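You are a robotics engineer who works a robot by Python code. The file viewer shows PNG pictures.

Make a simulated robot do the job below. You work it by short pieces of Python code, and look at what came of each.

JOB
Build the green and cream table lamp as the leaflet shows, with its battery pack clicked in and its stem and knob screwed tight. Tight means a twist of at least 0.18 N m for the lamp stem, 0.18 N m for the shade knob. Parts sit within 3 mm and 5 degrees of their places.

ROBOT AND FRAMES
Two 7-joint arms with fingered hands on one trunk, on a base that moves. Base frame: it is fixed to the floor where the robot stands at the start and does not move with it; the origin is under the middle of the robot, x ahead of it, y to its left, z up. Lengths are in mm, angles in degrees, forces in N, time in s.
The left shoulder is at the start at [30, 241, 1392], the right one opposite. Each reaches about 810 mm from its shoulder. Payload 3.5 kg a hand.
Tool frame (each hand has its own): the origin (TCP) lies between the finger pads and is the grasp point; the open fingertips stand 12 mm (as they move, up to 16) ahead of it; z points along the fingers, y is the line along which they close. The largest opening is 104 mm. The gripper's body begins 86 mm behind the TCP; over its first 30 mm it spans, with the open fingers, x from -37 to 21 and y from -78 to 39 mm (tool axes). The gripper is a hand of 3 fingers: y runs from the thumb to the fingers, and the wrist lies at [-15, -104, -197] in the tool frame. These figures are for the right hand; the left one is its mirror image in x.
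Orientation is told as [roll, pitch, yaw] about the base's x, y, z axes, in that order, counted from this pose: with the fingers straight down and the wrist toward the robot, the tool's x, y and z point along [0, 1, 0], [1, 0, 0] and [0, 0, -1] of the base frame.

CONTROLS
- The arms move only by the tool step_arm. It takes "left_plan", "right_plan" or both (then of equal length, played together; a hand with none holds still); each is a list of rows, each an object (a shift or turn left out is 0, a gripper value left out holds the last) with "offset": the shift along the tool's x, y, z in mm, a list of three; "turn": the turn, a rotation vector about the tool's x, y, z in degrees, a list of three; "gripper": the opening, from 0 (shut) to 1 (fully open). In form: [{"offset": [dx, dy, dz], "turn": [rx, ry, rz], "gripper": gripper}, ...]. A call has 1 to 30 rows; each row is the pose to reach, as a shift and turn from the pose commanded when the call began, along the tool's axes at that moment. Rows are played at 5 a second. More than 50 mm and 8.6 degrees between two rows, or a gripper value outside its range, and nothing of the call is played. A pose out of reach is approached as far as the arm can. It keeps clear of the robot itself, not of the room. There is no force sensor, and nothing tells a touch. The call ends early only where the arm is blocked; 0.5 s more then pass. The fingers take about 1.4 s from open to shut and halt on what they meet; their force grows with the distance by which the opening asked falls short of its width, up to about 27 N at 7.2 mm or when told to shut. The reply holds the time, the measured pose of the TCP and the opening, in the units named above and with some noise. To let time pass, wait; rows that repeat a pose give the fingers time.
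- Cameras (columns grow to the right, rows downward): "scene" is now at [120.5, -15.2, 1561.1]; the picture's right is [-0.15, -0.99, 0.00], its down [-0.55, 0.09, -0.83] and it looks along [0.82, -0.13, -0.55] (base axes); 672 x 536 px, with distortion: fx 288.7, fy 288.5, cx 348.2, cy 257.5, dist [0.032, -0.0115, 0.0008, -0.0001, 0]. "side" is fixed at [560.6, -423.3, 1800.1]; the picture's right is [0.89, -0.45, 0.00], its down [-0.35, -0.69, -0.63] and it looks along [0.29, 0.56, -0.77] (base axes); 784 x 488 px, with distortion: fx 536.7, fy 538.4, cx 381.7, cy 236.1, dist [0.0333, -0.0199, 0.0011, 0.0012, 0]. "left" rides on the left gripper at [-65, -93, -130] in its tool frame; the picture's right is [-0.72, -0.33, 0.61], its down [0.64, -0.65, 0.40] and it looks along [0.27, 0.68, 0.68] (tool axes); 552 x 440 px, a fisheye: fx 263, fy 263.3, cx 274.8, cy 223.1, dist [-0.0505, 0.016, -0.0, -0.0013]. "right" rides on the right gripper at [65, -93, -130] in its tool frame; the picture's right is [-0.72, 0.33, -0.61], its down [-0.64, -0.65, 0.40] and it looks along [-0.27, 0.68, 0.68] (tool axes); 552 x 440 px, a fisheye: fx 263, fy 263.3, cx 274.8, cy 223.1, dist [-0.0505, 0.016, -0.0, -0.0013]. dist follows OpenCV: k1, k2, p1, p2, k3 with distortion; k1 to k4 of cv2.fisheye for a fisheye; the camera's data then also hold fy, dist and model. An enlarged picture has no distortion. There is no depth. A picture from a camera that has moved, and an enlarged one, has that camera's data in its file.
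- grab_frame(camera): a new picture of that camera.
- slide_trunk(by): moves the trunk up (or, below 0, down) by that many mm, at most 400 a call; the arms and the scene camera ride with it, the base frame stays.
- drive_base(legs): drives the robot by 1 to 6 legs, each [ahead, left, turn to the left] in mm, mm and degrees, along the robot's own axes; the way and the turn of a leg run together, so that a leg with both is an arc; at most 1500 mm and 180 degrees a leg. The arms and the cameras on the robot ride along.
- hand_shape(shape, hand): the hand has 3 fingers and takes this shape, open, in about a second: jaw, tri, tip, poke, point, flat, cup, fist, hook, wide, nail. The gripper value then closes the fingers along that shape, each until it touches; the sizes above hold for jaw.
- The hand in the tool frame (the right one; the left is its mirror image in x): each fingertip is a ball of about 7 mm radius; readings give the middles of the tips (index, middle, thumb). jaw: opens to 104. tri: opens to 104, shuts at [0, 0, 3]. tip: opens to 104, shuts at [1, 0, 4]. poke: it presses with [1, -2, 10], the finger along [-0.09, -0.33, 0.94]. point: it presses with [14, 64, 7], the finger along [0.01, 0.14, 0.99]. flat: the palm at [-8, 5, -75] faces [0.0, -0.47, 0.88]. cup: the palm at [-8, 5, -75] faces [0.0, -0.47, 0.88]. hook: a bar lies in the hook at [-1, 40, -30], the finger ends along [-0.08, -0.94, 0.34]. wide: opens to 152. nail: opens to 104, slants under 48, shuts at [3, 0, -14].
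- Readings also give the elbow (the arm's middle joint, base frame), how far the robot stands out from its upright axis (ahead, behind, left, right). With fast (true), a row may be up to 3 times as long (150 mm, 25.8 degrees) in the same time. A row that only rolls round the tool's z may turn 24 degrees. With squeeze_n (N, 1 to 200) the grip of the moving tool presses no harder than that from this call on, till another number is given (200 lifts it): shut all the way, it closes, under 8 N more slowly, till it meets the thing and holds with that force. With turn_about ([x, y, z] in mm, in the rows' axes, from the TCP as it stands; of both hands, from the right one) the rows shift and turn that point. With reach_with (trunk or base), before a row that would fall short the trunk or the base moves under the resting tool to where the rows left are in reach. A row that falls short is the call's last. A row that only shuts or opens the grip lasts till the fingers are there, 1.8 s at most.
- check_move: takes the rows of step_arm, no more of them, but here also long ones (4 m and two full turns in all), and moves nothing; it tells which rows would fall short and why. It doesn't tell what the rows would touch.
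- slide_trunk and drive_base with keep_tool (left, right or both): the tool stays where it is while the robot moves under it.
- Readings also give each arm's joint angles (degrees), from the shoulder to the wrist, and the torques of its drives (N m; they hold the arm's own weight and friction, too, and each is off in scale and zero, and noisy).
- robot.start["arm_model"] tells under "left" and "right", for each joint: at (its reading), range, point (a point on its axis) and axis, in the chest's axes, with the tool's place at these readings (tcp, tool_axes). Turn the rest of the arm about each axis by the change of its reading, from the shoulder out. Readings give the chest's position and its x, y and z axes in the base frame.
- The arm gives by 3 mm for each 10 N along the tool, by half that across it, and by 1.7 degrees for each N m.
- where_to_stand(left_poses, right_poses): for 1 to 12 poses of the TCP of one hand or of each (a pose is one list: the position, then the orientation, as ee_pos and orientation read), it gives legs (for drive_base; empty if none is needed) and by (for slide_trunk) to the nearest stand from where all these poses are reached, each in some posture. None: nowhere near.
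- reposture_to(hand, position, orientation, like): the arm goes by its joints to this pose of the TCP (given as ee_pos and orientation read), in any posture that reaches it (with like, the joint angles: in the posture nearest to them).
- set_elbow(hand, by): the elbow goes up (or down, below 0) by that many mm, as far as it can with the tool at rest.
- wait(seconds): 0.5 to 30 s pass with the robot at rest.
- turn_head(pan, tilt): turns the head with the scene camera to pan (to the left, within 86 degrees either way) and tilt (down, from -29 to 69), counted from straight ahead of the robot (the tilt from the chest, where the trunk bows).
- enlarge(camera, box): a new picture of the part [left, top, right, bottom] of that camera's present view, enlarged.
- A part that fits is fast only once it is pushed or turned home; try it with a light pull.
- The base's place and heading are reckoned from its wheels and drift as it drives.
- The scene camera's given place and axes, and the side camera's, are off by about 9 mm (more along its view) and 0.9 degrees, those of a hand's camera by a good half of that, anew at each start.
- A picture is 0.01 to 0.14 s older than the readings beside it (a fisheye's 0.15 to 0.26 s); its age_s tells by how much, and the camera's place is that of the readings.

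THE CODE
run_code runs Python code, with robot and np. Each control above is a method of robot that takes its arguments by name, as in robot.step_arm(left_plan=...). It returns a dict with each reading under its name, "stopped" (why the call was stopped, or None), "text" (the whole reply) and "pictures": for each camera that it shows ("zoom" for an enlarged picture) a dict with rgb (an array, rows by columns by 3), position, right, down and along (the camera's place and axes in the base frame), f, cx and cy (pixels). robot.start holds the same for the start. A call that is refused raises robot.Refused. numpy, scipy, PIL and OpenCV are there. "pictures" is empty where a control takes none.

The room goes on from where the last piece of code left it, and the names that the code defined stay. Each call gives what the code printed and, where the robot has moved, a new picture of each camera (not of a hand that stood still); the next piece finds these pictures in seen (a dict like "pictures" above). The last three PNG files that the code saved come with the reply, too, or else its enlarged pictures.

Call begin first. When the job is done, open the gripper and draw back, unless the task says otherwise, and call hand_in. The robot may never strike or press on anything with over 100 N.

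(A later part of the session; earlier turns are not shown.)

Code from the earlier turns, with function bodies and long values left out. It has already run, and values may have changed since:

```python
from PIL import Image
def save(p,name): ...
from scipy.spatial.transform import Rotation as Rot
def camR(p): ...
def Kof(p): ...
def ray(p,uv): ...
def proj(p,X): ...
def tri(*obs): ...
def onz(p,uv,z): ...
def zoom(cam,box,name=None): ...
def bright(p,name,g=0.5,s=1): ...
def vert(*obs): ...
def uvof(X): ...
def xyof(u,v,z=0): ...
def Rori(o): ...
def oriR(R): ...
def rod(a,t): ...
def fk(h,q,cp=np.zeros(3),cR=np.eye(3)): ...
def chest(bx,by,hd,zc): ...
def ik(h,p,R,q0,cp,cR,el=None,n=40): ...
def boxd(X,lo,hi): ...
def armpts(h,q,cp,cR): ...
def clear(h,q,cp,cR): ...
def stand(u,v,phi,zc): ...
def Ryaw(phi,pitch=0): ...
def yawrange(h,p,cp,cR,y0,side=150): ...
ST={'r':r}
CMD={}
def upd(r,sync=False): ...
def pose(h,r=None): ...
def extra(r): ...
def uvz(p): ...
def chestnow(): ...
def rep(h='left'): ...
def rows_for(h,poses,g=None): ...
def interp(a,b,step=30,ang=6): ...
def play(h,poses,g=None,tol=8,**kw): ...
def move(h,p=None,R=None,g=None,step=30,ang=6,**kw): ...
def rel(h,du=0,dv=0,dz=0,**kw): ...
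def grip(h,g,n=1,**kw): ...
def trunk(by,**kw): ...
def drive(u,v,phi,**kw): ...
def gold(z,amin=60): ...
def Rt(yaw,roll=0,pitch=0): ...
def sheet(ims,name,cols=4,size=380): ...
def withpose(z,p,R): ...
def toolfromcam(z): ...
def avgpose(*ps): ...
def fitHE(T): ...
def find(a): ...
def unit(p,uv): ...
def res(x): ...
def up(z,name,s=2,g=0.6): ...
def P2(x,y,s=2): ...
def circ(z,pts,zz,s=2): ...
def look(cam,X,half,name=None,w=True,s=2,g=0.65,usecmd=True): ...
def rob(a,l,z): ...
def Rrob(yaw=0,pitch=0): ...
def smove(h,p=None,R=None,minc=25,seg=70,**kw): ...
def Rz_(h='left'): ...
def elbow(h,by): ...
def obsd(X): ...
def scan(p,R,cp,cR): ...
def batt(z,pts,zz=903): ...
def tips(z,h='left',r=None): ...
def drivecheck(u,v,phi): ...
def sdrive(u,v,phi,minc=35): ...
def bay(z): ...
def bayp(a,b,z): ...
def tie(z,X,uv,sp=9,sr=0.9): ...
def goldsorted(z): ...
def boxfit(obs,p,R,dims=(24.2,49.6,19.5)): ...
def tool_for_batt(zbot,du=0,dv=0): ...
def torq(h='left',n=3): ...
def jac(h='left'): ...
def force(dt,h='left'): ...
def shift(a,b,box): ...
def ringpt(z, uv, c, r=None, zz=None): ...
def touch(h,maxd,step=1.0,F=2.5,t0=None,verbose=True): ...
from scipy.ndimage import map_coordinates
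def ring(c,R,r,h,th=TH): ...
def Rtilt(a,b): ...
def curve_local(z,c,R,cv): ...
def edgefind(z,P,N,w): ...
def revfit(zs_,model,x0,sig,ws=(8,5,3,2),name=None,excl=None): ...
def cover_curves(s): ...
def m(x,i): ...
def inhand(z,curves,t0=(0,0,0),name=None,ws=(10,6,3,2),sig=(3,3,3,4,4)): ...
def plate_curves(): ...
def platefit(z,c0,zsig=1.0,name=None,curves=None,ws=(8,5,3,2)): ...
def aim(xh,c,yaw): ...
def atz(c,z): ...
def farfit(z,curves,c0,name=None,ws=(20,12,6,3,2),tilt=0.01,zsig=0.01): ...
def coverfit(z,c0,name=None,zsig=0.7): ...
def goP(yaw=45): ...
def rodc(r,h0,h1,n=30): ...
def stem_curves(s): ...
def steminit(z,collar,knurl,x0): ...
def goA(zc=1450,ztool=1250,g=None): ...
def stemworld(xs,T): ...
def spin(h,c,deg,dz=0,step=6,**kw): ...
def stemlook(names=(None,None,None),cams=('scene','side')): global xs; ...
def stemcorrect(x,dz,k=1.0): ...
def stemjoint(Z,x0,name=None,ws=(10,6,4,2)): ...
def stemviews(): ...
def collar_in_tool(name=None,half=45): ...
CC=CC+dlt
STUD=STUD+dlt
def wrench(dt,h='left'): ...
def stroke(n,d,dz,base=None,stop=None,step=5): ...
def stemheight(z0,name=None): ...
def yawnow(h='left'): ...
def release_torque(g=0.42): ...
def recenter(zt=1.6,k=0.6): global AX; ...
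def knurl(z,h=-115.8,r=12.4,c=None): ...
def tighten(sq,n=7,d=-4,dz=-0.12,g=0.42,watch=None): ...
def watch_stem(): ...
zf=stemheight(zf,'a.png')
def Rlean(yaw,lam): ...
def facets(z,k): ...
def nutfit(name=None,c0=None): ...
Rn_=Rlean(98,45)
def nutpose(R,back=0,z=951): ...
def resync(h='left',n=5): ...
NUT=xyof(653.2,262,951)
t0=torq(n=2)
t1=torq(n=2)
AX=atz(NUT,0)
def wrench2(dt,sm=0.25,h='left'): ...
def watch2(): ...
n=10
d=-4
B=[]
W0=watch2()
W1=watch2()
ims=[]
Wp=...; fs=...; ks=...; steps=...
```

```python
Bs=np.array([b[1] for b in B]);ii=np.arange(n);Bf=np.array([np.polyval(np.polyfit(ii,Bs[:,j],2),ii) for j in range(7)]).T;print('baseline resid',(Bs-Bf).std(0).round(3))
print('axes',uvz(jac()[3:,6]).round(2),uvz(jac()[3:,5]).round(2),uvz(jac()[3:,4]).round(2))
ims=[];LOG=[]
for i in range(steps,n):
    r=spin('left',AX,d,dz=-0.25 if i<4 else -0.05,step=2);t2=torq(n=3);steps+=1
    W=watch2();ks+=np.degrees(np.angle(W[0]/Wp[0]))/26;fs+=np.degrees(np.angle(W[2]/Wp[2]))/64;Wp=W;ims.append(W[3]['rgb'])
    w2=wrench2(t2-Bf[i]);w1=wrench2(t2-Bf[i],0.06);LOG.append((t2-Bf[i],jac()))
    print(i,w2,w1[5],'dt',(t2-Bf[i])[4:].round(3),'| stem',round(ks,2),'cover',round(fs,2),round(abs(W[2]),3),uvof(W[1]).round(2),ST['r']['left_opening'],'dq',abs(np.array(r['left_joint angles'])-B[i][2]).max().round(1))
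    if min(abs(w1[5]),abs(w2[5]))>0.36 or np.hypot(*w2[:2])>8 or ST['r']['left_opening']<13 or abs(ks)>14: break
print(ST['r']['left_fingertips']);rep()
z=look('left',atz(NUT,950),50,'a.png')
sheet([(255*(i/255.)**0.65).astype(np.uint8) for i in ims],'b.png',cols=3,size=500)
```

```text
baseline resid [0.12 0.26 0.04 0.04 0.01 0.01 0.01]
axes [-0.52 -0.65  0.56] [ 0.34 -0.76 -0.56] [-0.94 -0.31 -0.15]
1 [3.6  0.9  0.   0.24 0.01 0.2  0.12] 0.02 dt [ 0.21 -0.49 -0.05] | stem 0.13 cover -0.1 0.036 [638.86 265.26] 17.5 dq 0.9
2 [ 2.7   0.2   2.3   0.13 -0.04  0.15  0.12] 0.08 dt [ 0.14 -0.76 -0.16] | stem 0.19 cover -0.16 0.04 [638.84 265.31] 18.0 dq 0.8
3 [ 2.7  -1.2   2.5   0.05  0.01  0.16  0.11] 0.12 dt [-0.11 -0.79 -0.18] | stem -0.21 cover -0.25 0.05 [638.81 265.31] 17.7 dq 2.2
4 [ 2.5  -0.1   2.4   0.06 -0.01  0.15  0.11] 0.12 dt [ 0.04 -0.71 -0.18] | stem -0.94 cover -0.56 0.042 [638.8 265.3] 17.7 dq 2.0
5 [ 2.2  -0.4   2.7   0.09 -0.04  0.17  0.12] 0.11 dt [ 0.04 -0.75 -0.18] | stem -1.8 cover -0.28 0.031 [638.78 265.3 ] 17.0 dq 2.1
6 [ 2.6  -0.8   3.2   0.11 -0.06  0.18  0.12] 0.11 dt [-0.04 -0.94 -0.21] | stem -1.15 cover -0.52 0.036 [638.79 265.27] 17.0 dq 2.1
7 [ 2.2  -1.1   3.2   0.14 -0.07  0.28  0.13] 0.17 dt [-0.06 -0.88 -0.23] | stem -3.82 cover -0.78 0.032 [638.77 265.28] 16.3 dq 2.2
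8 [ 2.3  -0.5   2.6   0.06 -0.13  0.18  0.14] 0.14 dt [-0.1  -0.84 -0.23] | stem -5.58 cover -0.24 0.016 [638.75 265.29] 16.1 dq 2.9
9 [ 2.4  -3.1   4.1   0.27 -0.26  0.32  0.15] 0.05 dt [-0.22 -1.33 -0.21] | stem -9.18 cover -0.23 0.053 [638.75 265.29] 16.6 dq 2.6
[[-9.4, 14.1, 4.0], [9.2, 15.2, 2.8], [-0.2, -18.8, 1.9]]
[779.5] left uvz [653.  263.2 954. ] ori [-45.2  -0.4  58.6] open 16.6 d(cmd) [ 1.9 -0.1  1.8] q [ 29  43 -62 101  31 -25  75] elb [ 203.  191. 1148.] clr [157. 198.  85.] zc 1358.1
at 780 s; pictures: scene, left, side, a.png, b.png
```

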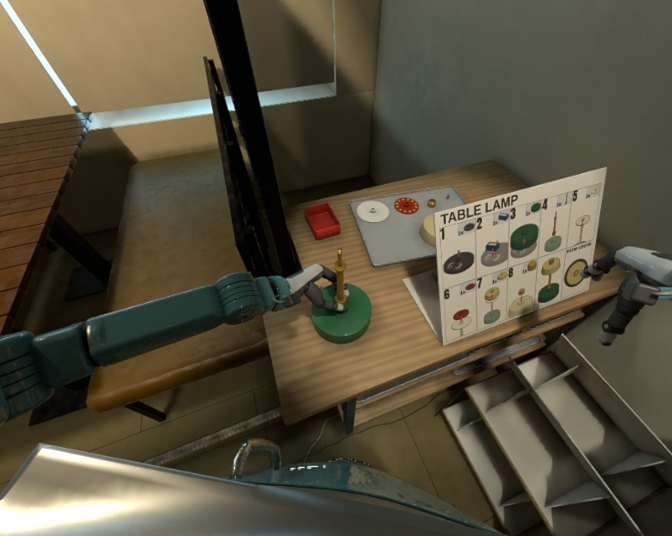

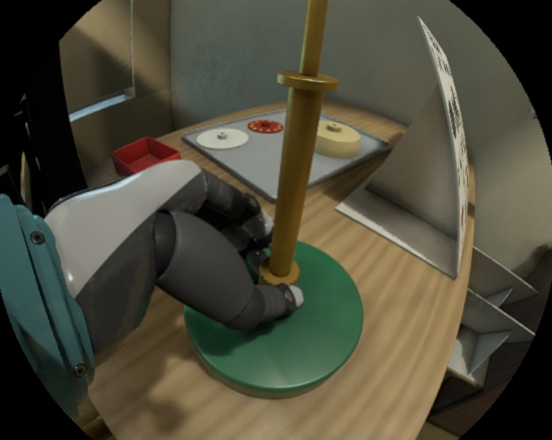

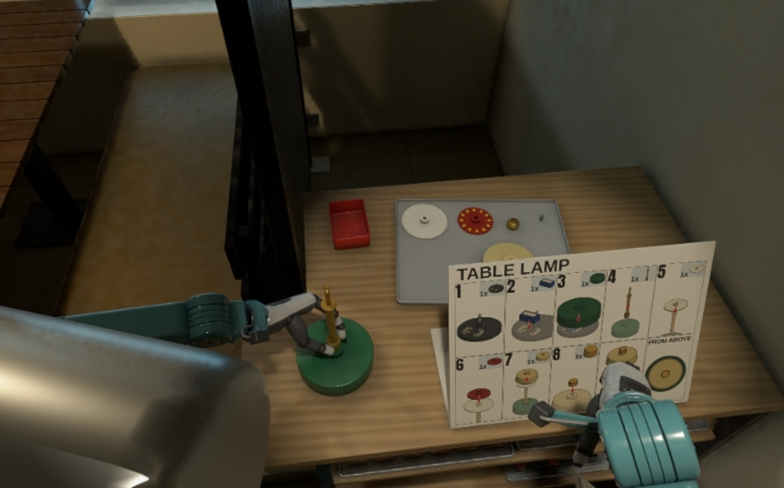

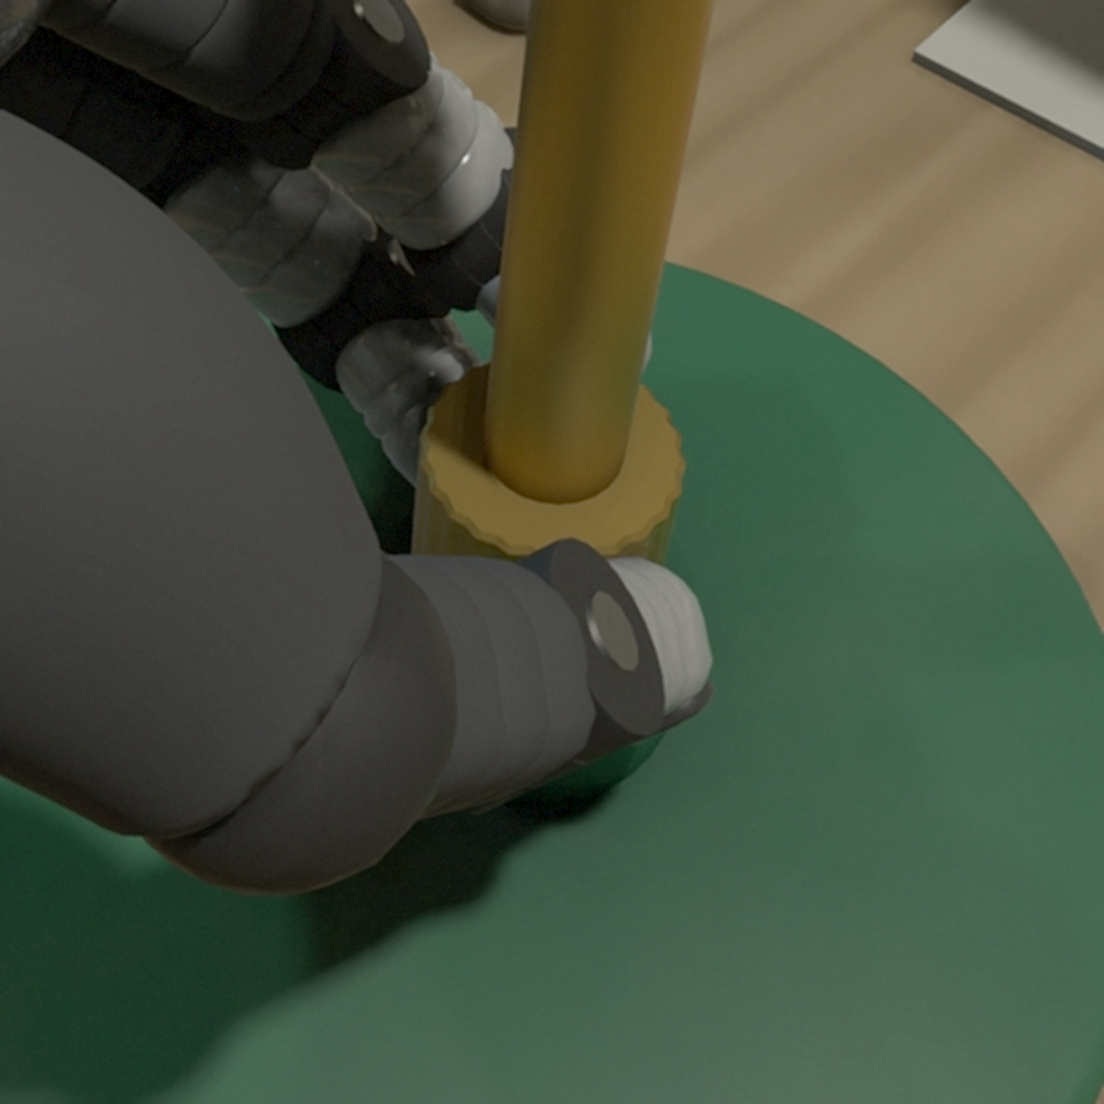

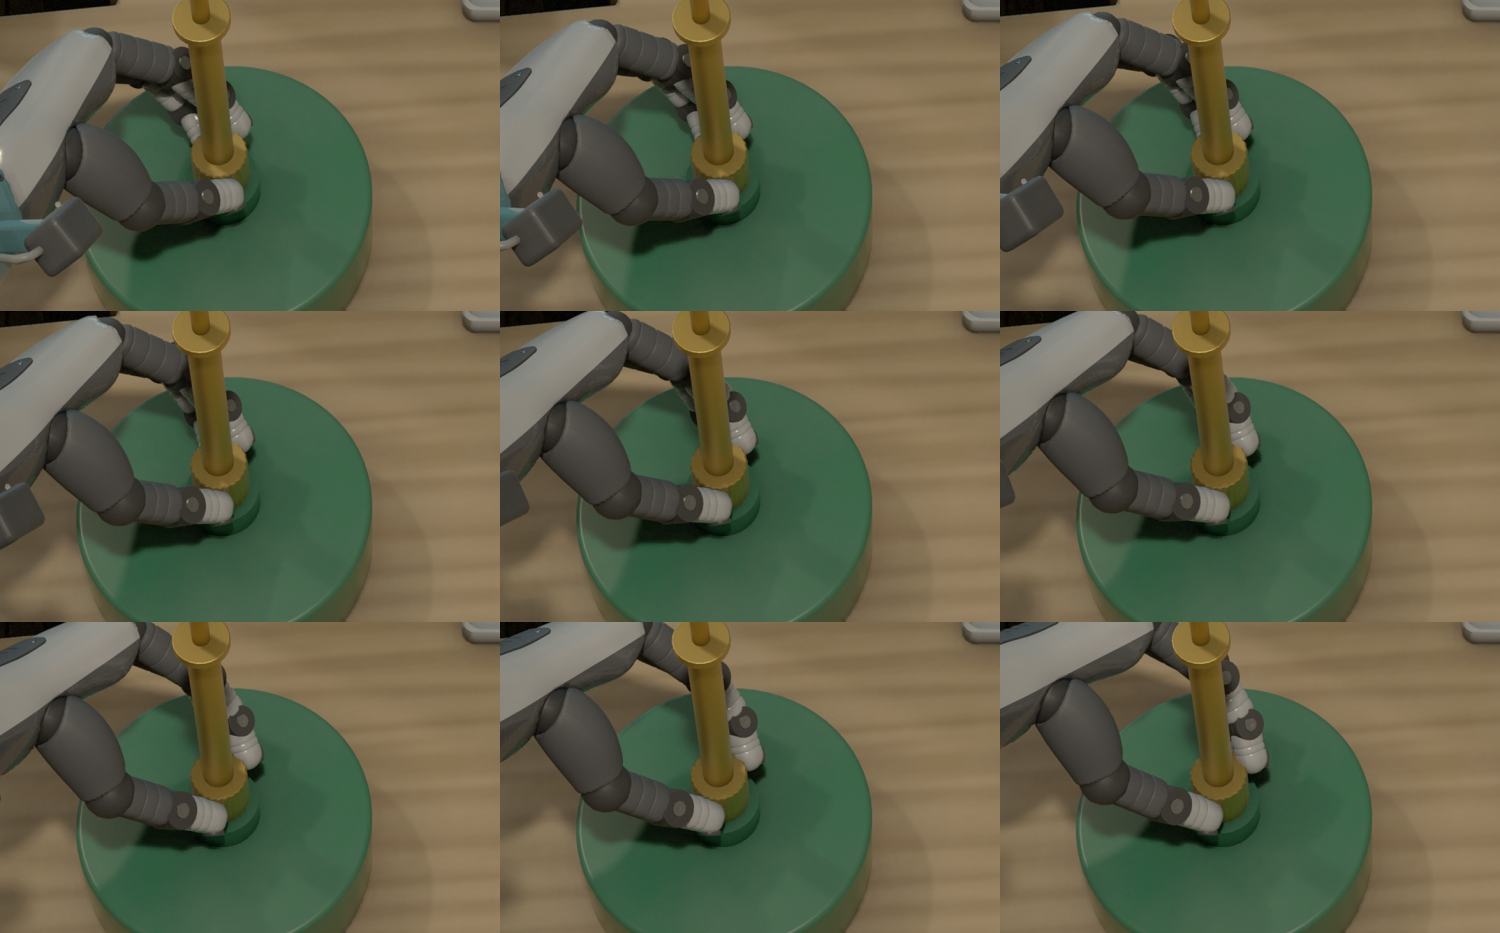

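```python
def track(tag=''):
    global ks,fs,Wp
    W=watch2();ks+=np.degrees(np.angle(W[0]/Wp[0]))/26;fs+=np.degrees(np.angle(W[2]/Wp[2]))/64;Wp=W
    print(tag,'yaw',round(yawnow()),'stem',round(ks,2),round(abs(W[0])),'cover',round(fs,2),round(abs(W[2]),3),uvof(W[1]).round(2),ST['r']['left_opening'],ST['r']['left_fingertips'])
for i in range(2):
    r=spin('left',AX,-4,step=2);upd(robot.wait(seconds=0.5));track()
t1=torq(n=3);track('held');rep()
grip('left',0.42,1);t2=torq(n=3);track('released')
print(wrench2(t1-t2),wrench2(t1-t2,0.06),(t1-t2).round(2));rep()
z=look('left',atz(NUT,950),50,'a.png')
```

```text
yaw 54 stem -8.76 487 cover 0.02 0.055 [638.76 265.28] 16.7 [[-10.3, 13.0, 3.1], [10.1, 15.2, 2.7], [-0.2, -18.8, 1.9]]
 yaw 50 stem -7.93 1283 cover -0.77 0.056 [638.74 265.28] 16.2 [[-9.2, 15.6, 3.5], [8.1, 15.1, 2.7], [3.2, -17.2, 2.2]]
held yaw 50 stem -8.05 1221 cover -1.06 0.038 [638.76 265.31] 16.1 [[-7.4, 15.1, 3.5], [8.6, 14.7, 3.7], [1.8, -18.6, 2.7]]
[784.1] left uvz [651.1 266.  953.4] ori [-44.9  -0.4  50.3] open 16.1 d(cmd) [-0.2  2.4  1.2] q [ 44  46 -78  96  51 -15  62] elb [ 217.  227. 1191.] clr [147. 200.  85.] zc 1358.3  
released yaw 50 stem -7.91 1592 cover -0.56 0.101 [638.71 265.29] 43.5 [[-8.9, 27.4, 4.0], [8.5, 28.9, 4.0], [-0.8, -29.7, 3.0]]
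[-1.4  -2.9   5.6   0.24  0.1   0.3   0.21] [-1.3  -2.1   5.2   0.05  0.03  0.03  0.09] [-0.76  0.88 -1.39 -2.06 -0.2  -0.73 -0.13]
[787.2] left uvz [651.6 265.2 951.2] ori [-44.9  -0.2  50.3] open 43.5 d(cmd) [ 0.3  1.6 -1. ] q [ 44  45 -79  96  51 -15  62] elb [ 219.  230. 1189.] clr [147. 198.  84.] zc 1358.9
at 788 s; pictures: scene, left, side, a.png
```

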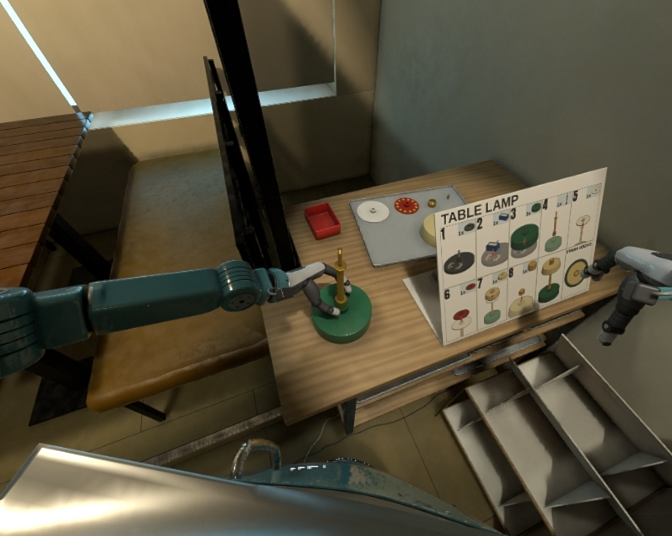

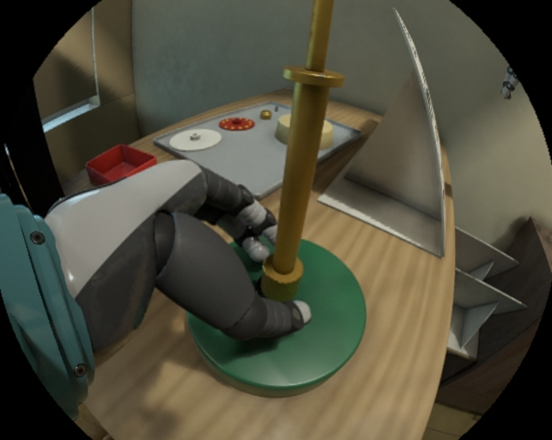

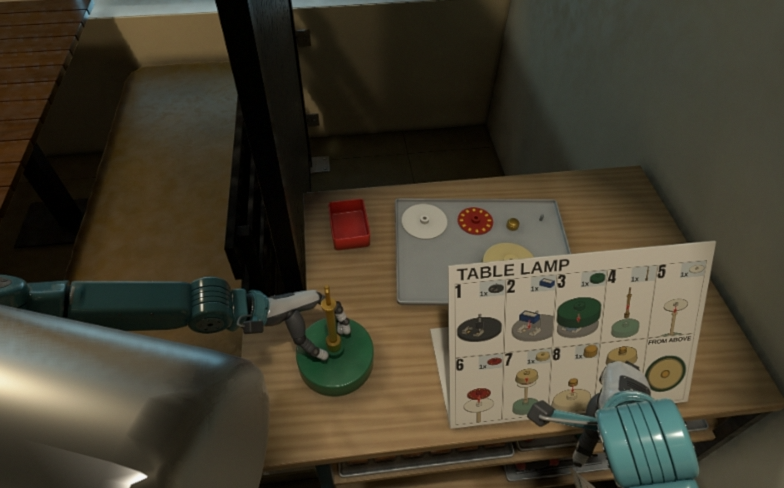

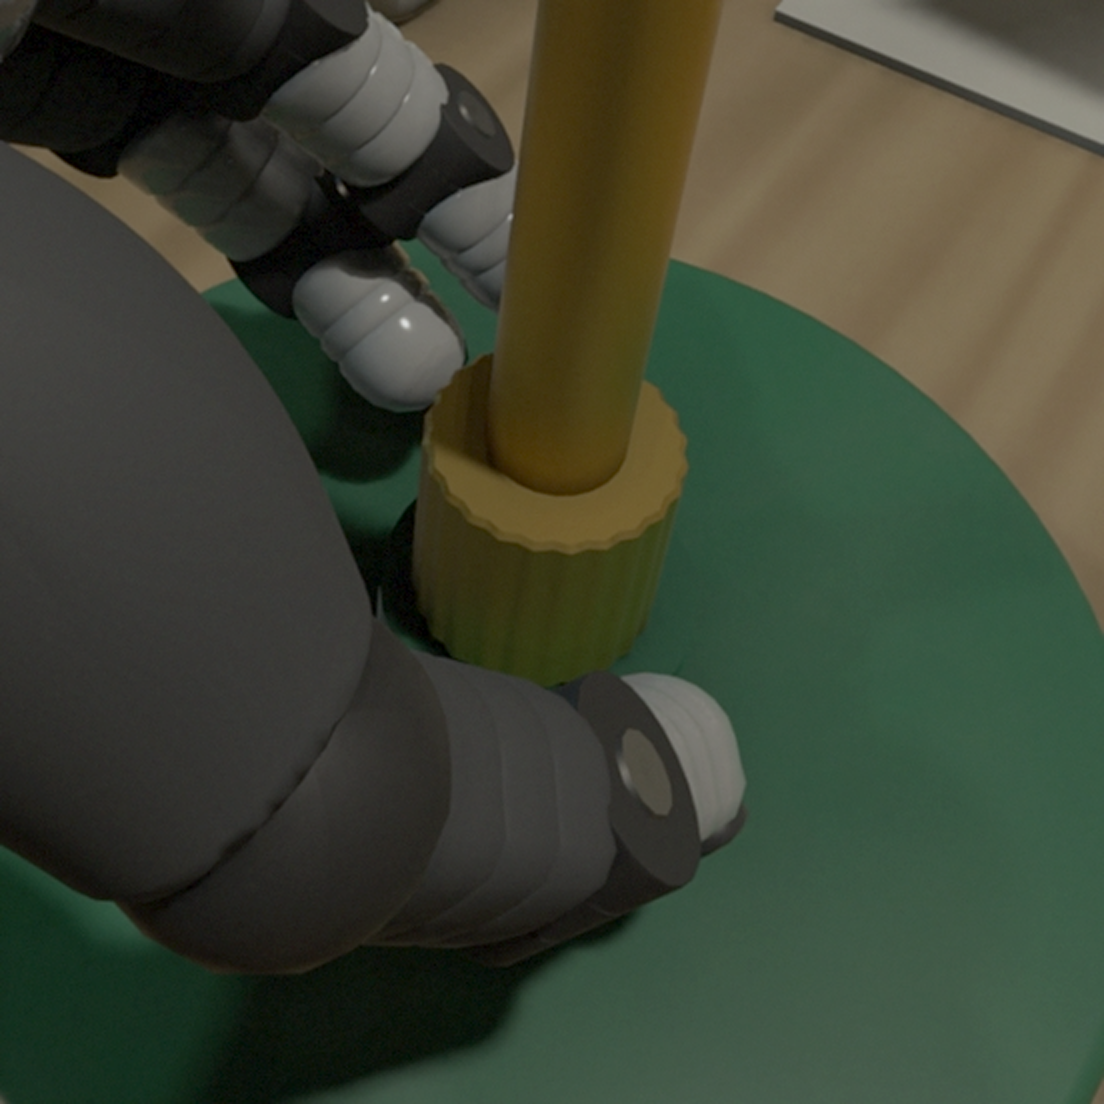

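```python
zref=Wp[3];k=Wp[1];zz_=withpose(zref,zref['position']-(k-CC),camR(zref));c=atz(STUD,zf+139.2)
az=np.arctan2(*(zz_['position']-c)[1::-1]);th=az+np.radians(np.arange(-110,110,0.2))
rows=[]
for im in [W1[3]['rgb']]+ims+[zref['rgb']]:
    g=im.astype(float)
    blk=[np.stack([map_coordinates(g[...,ch],proj(zz_,ring(c,np.eye(3),r_,h_,th)).T[::-1],order=3) for ch in range(3)],-1) for r_,h_ in [(r_,-115.8) for r_ in np.arange(10.5,12.7,0.1)]+[(12.7,h_) for h_ in np.arange(-115.8,-121,-0.1)]]
    rows.append(np.vstack([np.array(blk),np.zeros((3,len(th),3))]))
K=np.clip(np.vstack(rows),0,255);K=(255*(K/K.max())**0.6).astype(np.uint8);K[:,::100]=(255,0,255);Image.fromarray(K).save('a.png');print(K.shape)
```

```text
(858, 1100, 3)
at 788 s; pictures: a.png
```

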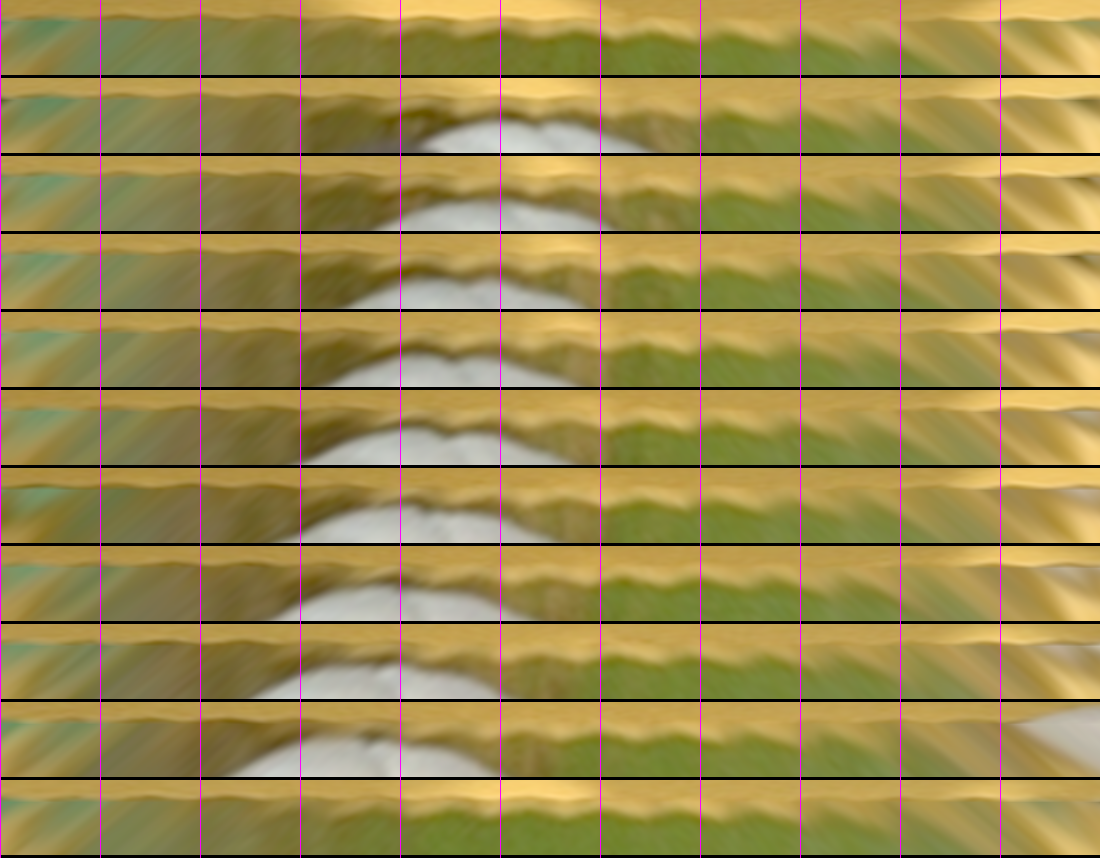

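```python
def track(tag=''):
    global ks,fs,Wp
    W=watch2();dk=np.degrees(np.angle(W[0]/Wp[0]))/26;dk-=13.85*(dk>3.5);ks+=dk;fs+=np.degrees(np.angle(W[2]/Wp[2]))/64;Wp=W;ims.append(W[3]['rgb'])
    print(tag,'yaw',round(yawnow()),'stem',round(ks,2),round(abs(W[0])),'cover',round(fs,2),round(abs(W[2]),3),uvof(W[1]).round(2),ST['r']['left_opening'],ST['r']['left_fingertips'])
def kymo(ims,name):
    zref=Wp[3];k=Wp[1];zz_=withpose(zref,zref['position']-(k-CC),camR(zref));c=atz(STUD,zf+139.2)
    az=np.arctan2(*(zz_['position']-c)[1::-1]);th=az+np.radians(np.arange(-110,110,0.2));rows=[]
    for im in ims:
        g=im.astype(float)
        blk=[np.stack([map_coordinates(g[...,ch],proj(zz_,ring(c,np.eye(3),r_,h_,th)).T[::-1],order=3) for ch in range(3)],-1) for r_,h_ in [(r_,-115.8) for r_ in np.arange(10.5,12.7,0.1)]+[(12.7,h_) for h_ in np.arange(-115.8,-119,-0.1)]]
        rows.append(np.vstack([np.array(blk),np.zeros((3,len(th),3))]))
    K=np.clip(np.vstack(rows),0,255);K=(255*(K/K.max())**0.6).astype(np.uint8);K[:,::100]=(255,0,255);Image.fromarray(K).save(name)
ims=[]
spin('left',AX,104-yawnow(),step=4);spin('left',AX,-6,step=2)
move('left',nutpose(Rn_,0,950.3),Rn_);upd(robot.wait(seconds=0.5));rep();track('open')
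grip('left',0.0,2,squeeze_n=200);track('shut')
for i in range(5):
    r=spin('left',AX,-8,step=8.1,dz=-0.1);t2=torq(n=2);track(i)
    print('    ',wrench2(t2-Bf[2*i+1]),wrench2(t2-Bf[2*i+1],0.06)[5],(t2-Bf[2*i+1])[4:].round(3),'dq',abs(np.array(r['left_joint angles'])-B[2*i+1][2]).max().round(1))
grip('left',0.42,1);track('open');rep()
kymo(ims,'a.png')
```

```text
[792.7] left uvz [651.1 263.3 952.1] ori [-45.1   0.   98.2] open 43.5 d(cmd) [ 0.3  1.7 -0.7] q [  1  17 -38 111 -24 -55 104] elb [ 254.   44. 1058.] clr [195. 190.  83.] zc 1358.4  
open yaw 98 stem -8.23 1769 cover -0.3 0.06 [638.71 265.36] 43.5 [[-8.5, 29.8, 3.9], [8.5, 28.9, 4.0], [-0.8, -29.7, 3.0]]
shut yaw 98 stem -8.26 1877 cover -0.54 0.045 [638.74 265.3 ] 16.2 [[-8.6, 14.0, 4.6], [8.1, 15.5, 4.6], [-0.6, -18.3, 2.7]]
0 yaw 90 stem -8.61 1565 cover -0.1 0.054 [638.79 265.33] 14.6 [[-9.8, 12.1, 3.5], [7.3, 16.5, 2.9], [-1.7, -19.1, 3.8]]
     [ 0.4   2.5  -1.7   0.19  0.05  0.3   0.12] 0.14 [ 0.47  0.43 -0.02] dq 1.3
1 yaw 82 stem -8.55 631 cover -0.46 0.038 [638.71 265.32] 15.3 [[-8.7, 12.0, 4.7], [9.9, 16.5, 2.6], [-1.1, -18.4, 3.2]]
     [ 5.7   3.6  -0.2   0.28 -0.04  0.01  0.11] -0.18 [ 0.52 -0.74  0.  ] dq 1.4
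2 yaw 74 stem -8.89 512 cover -0.8 0.048 [638.65 265.29] 14.6 [[-8.7, 12.0, 4.7], [10.8, 15.6, 4.0], [-0.6, -18.9, 3.4]]
     [ 5.8   2.   -0.1   0.46 -0.07  0.41  0.12] 0.04 [ 0.53 -0.66 -0.07] dq 2.1
3 yaw 66 stem -8.42 487 cover -1.44 0.028 [638.68 265.21] 14.5 [[-8.7, 12.6, 5.2], [10.8, 15.6, 4.0], [1.1, -19.1, 2.7]]
     [ 2.3   1.9   2.4   0.2  -0.05  0.27  0.13] 0.1 [ 0.34 -0.62 -0.16] dq 1.3
4 yaw 58 stem -9.34 695 cover -0.98 0.006 [638.71 265.19] 14.5 [[-8.3, 13.4, 4.7], [8.8, 15.4, 2.5], [-0.2, -19.0, 2.6]]
     [ 0.5   2.5   2.9   0.35 -0.16  0.5   0.15] 0.15 [ 0.41 -0.56 -0.15] dq 3.2
open yaw 58 stem -8.46 1029 cover -1.53 0.094 [638.66 265.2 ] 41.8 [[-8.9, 29.6, 4.1], [8.6, 28.9, 3.2], [0.4, -30.0, 3.2]]
[804.0] left uvz [651.  263.8 951.8] ori [-44.9   0.   58.1] open 41.8 d(cmd) [-0.1  0.5 -0.5] q [ 30  43 -63 101  32 -24  75] elb [ 207.  196. 1152.] clr [155. 200.  85.] zc 1359.4  ["left joints allow a turn about the tool's z of: [120.0, -190.0]"]
at 804 s; pictures: scene, left, side, a.png
```

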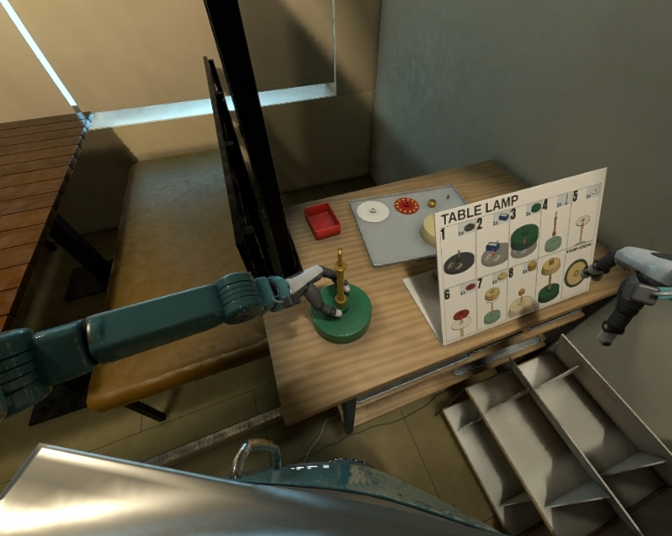

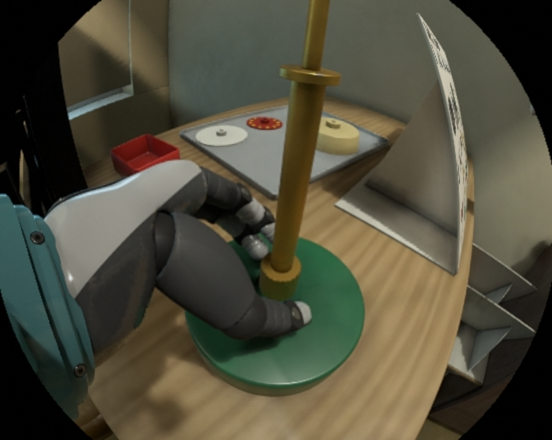

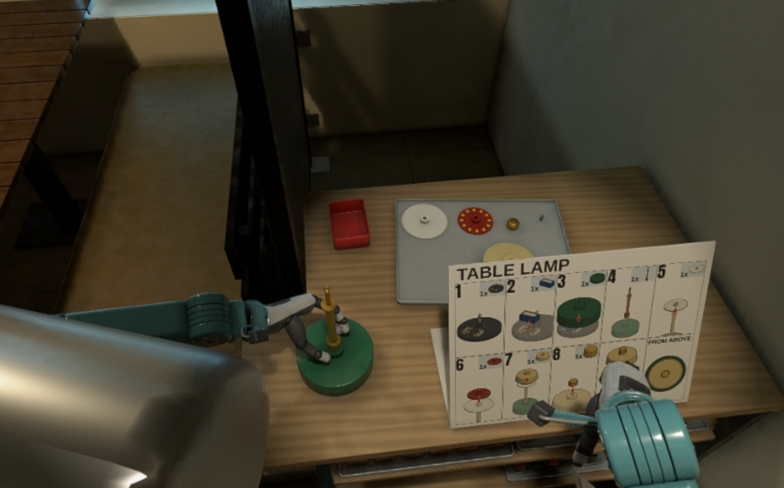

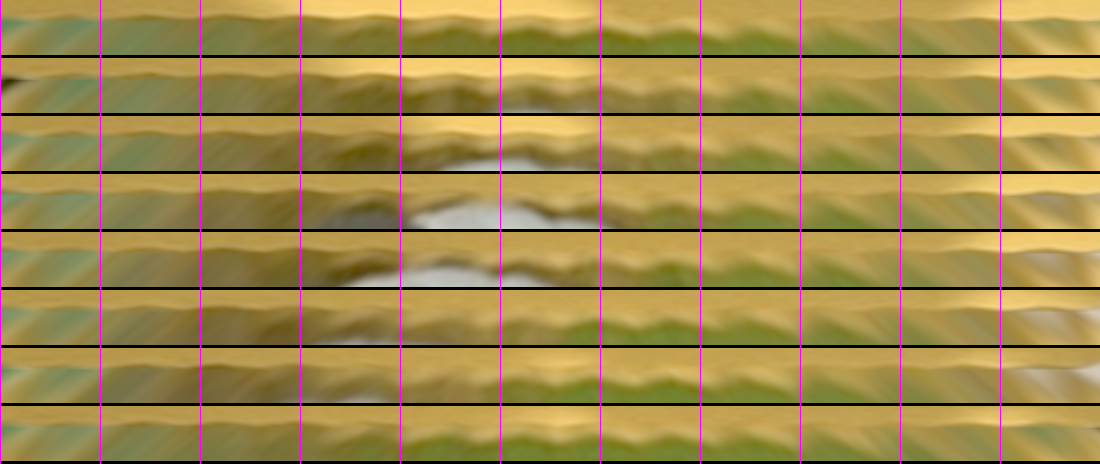

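```python
grip('left',0.6,1)
spin('left',AX,92-yawnow(),step=4)
R_=CMD['left'][1];smove('left',CMD['left'][0]-R_@[0,0,85],step=15);rep()
smove('left',xyof(580,263,1100),Rlean(75,20));rep()
smove('left',xyof(570,290,1190),Rt(50));rep()
z=look('left',atz(CC,990),150,'a.png')
CC=atz(xyof(653.2,261.6),936.5);STUD=atz(xyof(653.2,262.2),946.4)
goP(45)
```

```text
[809.2] left uvz [ 590.3  260.  1012.9] ori [-45.1   0.2  92. ] open 63.5 d(cmd) [-0.3  0.2  0.5] q [ -2  32 -33 130  -8 -60  99] elb [ 179.   72. 1094.] clr [193. 250. 145.] zc 1359.1  ["left joints allow a turn about the tool's z of: [330.0, -70.0]"]
[811.2] left uvz [ 579.5  262.  1097.7] ori [-19.8   0.   75.2] open 63.4 d(cmd) [-0.5 -1.  -2.3] q [ 27  35 -37 137  20 -97  75] elb [ 231.  184. 1134.] clr [179. 236. 248.] zc 1360.1  ["left joints allow a turn about the tool's z of: [260.0, -20.0]"]
[813.3] left uvz [ 567.2  290.9 1190.7] ori [-0.1 -0.3 50.2] open 63.4 d(cmd) [-2.8  0.9  0.7] q [  58   40  -44  131   48 -104   54] elb [ 257.  268. 1237.] clr [156. 250. 344.] zc 1357.1  ["left joints allow a turn about the tool's z of: [220.0, -110.0]"]
trunk [412.4, -320.5, 1451.6] None []
[817.5] left uvz [ 486.8  353.4 1282.6] ori [ 0.4  0.  60. ] open 63.4 d(cmd) [-0.6 -0.3  0.9] q [ 51  55 -35 127  52 -97  50] elb [ 176.  242. 1349.] clr [ 95. 369. 437.] zc 1451.9  ["left joints allow a turn about the tool's z of: [210.0, -120.0]"]
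base [ 623.96 -151.56] 45.3 None []
base [ 736.35 -149.98] 30.2 None []
base [ 730.53 -140.11] 18.0 None []
[826.7] left uvz [ 987.1  490.8 1230.4] ori [ 0.1  0.  44.8] open 63.4 d(cmd) [0. 0. 0.] q [ 24  86 -24 105  58 -64  50] elb [ 625.  388. 1430.] clr [ 43. 209. 385.] zc 1451.8
at 827 s; pictures: scene, right, left, side, a.png
```

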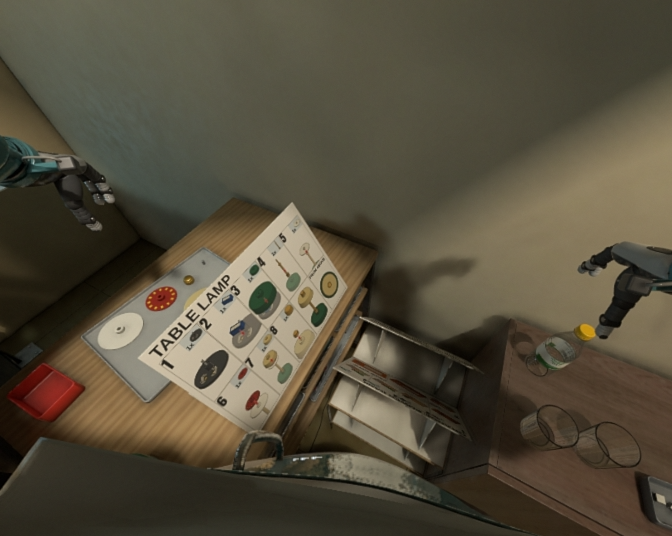

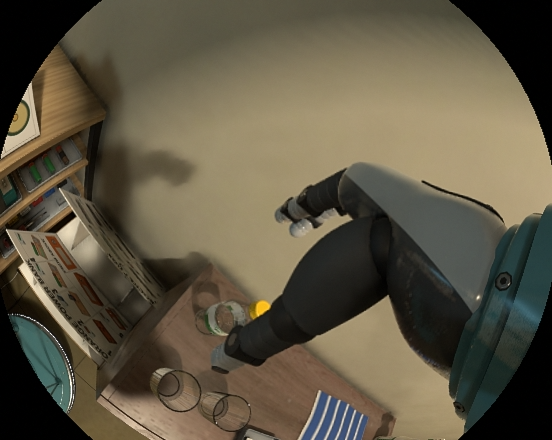

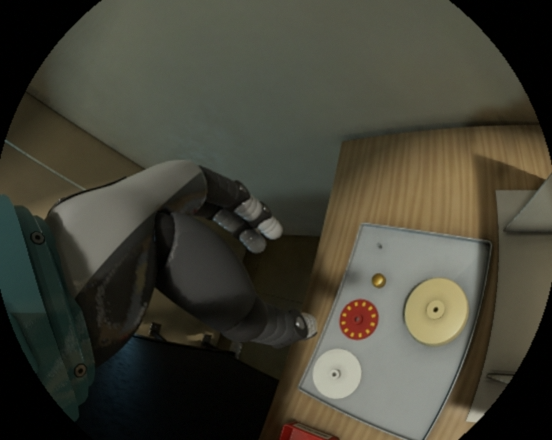

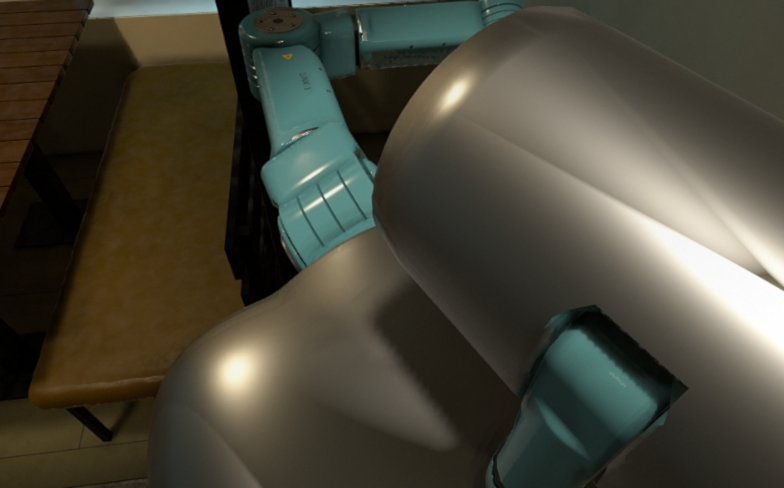

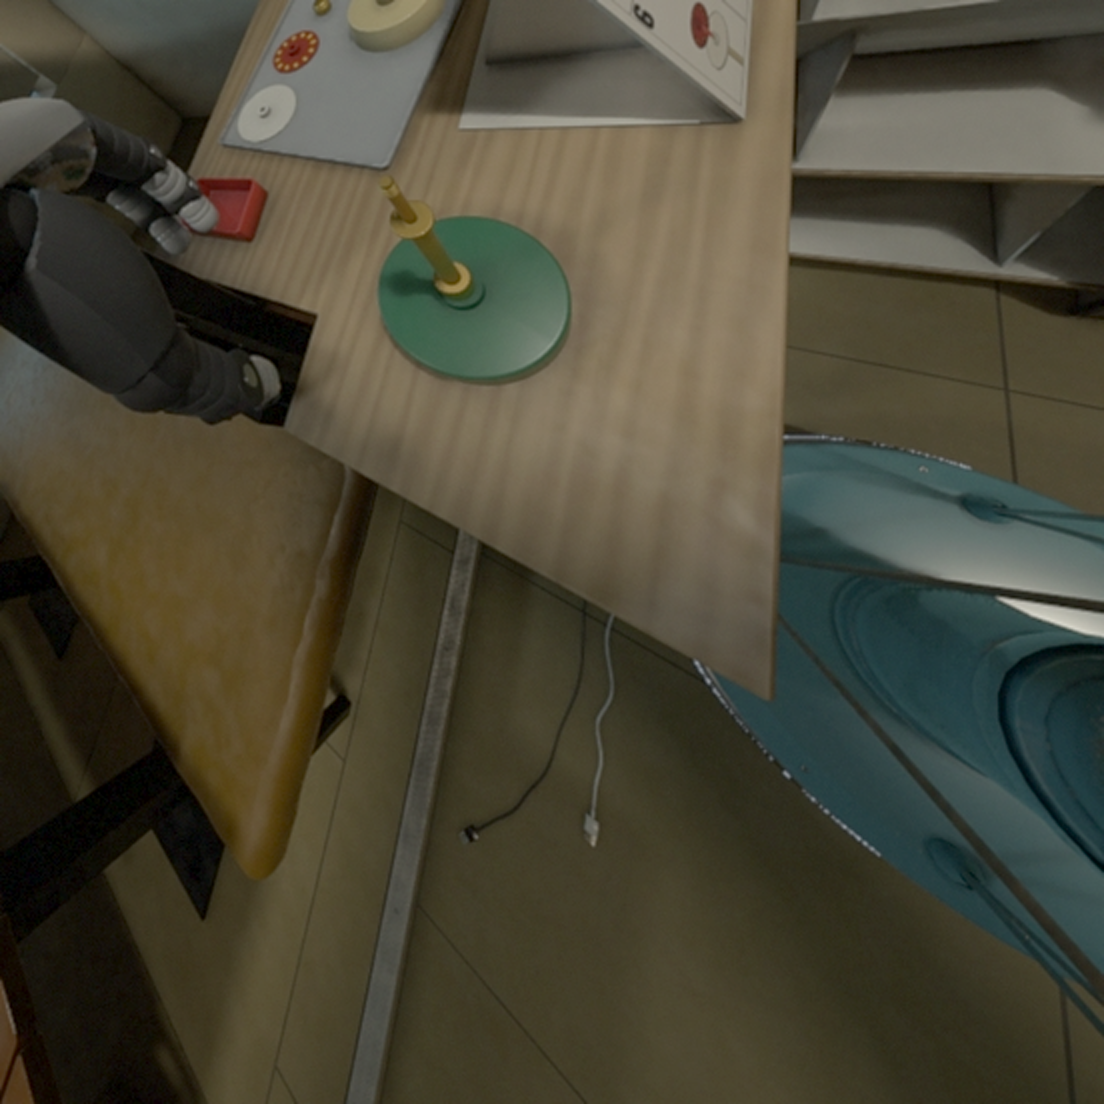

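```python
LAMPTOP=[1126,15]
def clear(h,q,cp,cR):
    X,rad=armpts(h,q,cp,cR);o=[(d-rad).min() for d in obsd(X)]
    A_=X[:14];dr=np.maximum(np.linalg.norm((A_-CC)[:,:2],axis=1)-LAMPTOP[1],0);dz=np.maximum(A_[:,2]-LAMPTOP[0],0)
    return np.array(o+[(np.hypot(dr,dz)-rad[:14]).min()])
def scan(p,R,cp,cR):
    sh=cp+cR@[20,240,0];w=p+R@[15,-104,-197];a=(w-sh)/np.linalg.norm(w-sh);l=np.cross([0,0,1],a);l/=np.linalg.norm(l);up_=np.cross(a,l)
    out=[];q=np.array([68,50,-71,82,41,-68,64.])
    for s in [0,25,50,75]:
        el=(sh+w)/2+130*(np.cos(np.radians(s))*l+np.sin(np.radians(s))*up_)
        q,e=ik('left',p,R,q,cp,cR,el,n=50);out.append(f"{s}: e{e:.0f} z{fk('left',q,cp,cR)[2][3][2]:.0f} {clear('left',q,cp,cR)[[0,1,3]].round()}")
    print('   ',' | '.join(out),q.round())
for nm,(u,v,zt) in dict(white=(865,577,893),red=(979,565,895),shade=(1012,418,930),knob=(1058,540,897)).items():
    for zc in (1320,1370):
        for yaw in (45,70):
            print(nm,zc,yaw,end='');scan(xyof(u,v,zt),Rt(yaw),*stand(731,-140,18,zc))
z=look('left',xyof(960,520,890),170,'a.png')
```

```text
white 1320 45    0: e0 z1198 [ 52. 165.  51.] | 25: e0 z1260 [ 42. 165.  97.] | 50: e0 z1292 [ 42. 165. 118.] | 75: e0 z1298 [ 44. 165. 123.] [  99.   87. -147.   81.   37.  -10.   76.]
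white 1320 70    0: e0 z1197 [ 64. 139.  49.] | 25: e0 z1263 [ 43. 143.  99.] | 50: e0 z1301 [ 52. 143. 125.] | 75: e0 z1301 [ 52. 143. 125.] [ 100.   84. -147.   86.   32.  -32.  105.]
white 1370 45    0: e0 z1222 [ 63. 158.  71.] | 25: e0 z1273 [ 53. 165. 115.] | 50: e0 z1312 [ 61. 165. 148.] | 75: e0 z1328 [ 80. 162. 160.] [  81.   74. -147.   70.  -43.   -9.  170.]
white 1370 70    0: e0 z1222 [ 75. 134.  70.] | 25: e0 z1276 [ 56. 139. 118.] | 50: e0 z1320 [ 76. 139. 152.] | 75: e0 z1331 [ 91. 138. 161.] [  84.   72. -147.   76.   21.  -25.  129.]
red 1320 45    0: e0 z1199 [ 80. 117.  52.] | 25: e0 z1255 [ 86. 128.  97.] | 50: e0 z1300 [123. 131. 132.] | 75: e0 z1299 [122. 131. 131.] [  95.   67. -146.   72.   44.  -13.   87.]
red 1320 70    0: e0 z1199 [93. 97. 55.] | 25: e0 z1257 [106. 110. 102.] | 50: e0 z1303 [146. 115. 136.] | 75: e0 z1303 [146. 115. 136.] [  96.   62. -147.   75.   46.  -32.  109.]
red 1370 45    0: e0 z1224 [104. 105.  75.] | 25: e0 z1267 [109. 117. 118.] | 50: e0 z1303 [140. 123. 152.] | 75: e0 z1314 [158. 124. 162.] [  81.   58. -147.   60.   13.   -6.  127.]
red 1370 70    0: e0 z1224 [118.  86.  79.] | 25: e0 z1270 [128. 101. 124.] | 50: e0 z1307 [163. 109. 159.] | 75: e0 z1317 [180. 109. 169.] [  83.   54. -147.   63.   46.  -25.  117.]
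shade 1320 45    0: e0 z1215 [73. 32. 65.] | 25: e0 z1293 [ 95.  32. 124.] | 50: e0 z1325 [120.  32. 143.] | 75: e0 z1325 [120.  32. 143.] [ 106.   68. -147.  106.   27.  -43.  106.]
shade 1320 70    0: e0 z1215 [101.   4.  72.] | 25: e0 z1293 [134.   4. 130.] | 50: e0 z1332 [168.   4. 154.] | 75: e0 z1332 [168.   4. 154.] [ 105.   58. -147.  105.   39.  -59.  127.]
shade 1370 45    0: e0 z1240 [87. 32. 87.] | 25: e0 z1308 [108.  32. 150.] | 50: e0 z1354 [155.  32. 186.] | 75: e0 z1354 [155.  32. 186.] [  95.   60. -147.   97.   20.  -39.  119.]
shade 1370 70    0: e0 z1239 [115.   4.  93.] | 25: e0 z1307 [147.   4. 156.] | 50: e0 z1355 [198.   4. 192.] | 75: e0 z1355 [198.   4. 192.] [  95.   51. -147.   96.   37.  -53.  134.]
knob 1320 45    0: e0 z1201 [132.  76.  70.] | 25: e0 z1251 [147.  95. 108.] | 50: e0 z1292 [185. 107. 139.] | 75: e0 z1295 [190. 107. 141.] [  93.   54. -147.   65.   56.  -15.   85.]
knob 1320 70    0: e0 z1201 [157.  59.  77.] | 25: e0 z1252 [175.  82. 115.] | 50: e0 z1293 [214.  91. 145.] | 75: e0 z1296 [219.  90. 147.] [  93.   48. -147.   66.   60.  -33.  106.]
knob 1370 45    0: e0 z1226 [163.  68.  95.] | 25: e0 z1262 [175.  89. 131.] | 50: e0 z1292 [204.  97. 159.] | 75: e0 z1301 [220.  97. 169.] [  80.   46. -147.   51.   60.   -8.   88.]
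knob 1370 70    0: e0 z1225 [187.  54. 105.] | 25: e0 z1262 [201.  74. 139.] | 50: e0 z1292 [231.  81. 166.] | 75: e0 z1300 [244.  79. 176.] [  81.   41. -147.   51.   66.  -26.  105.]
at 827 s; pictures: scene, side, a.png
```

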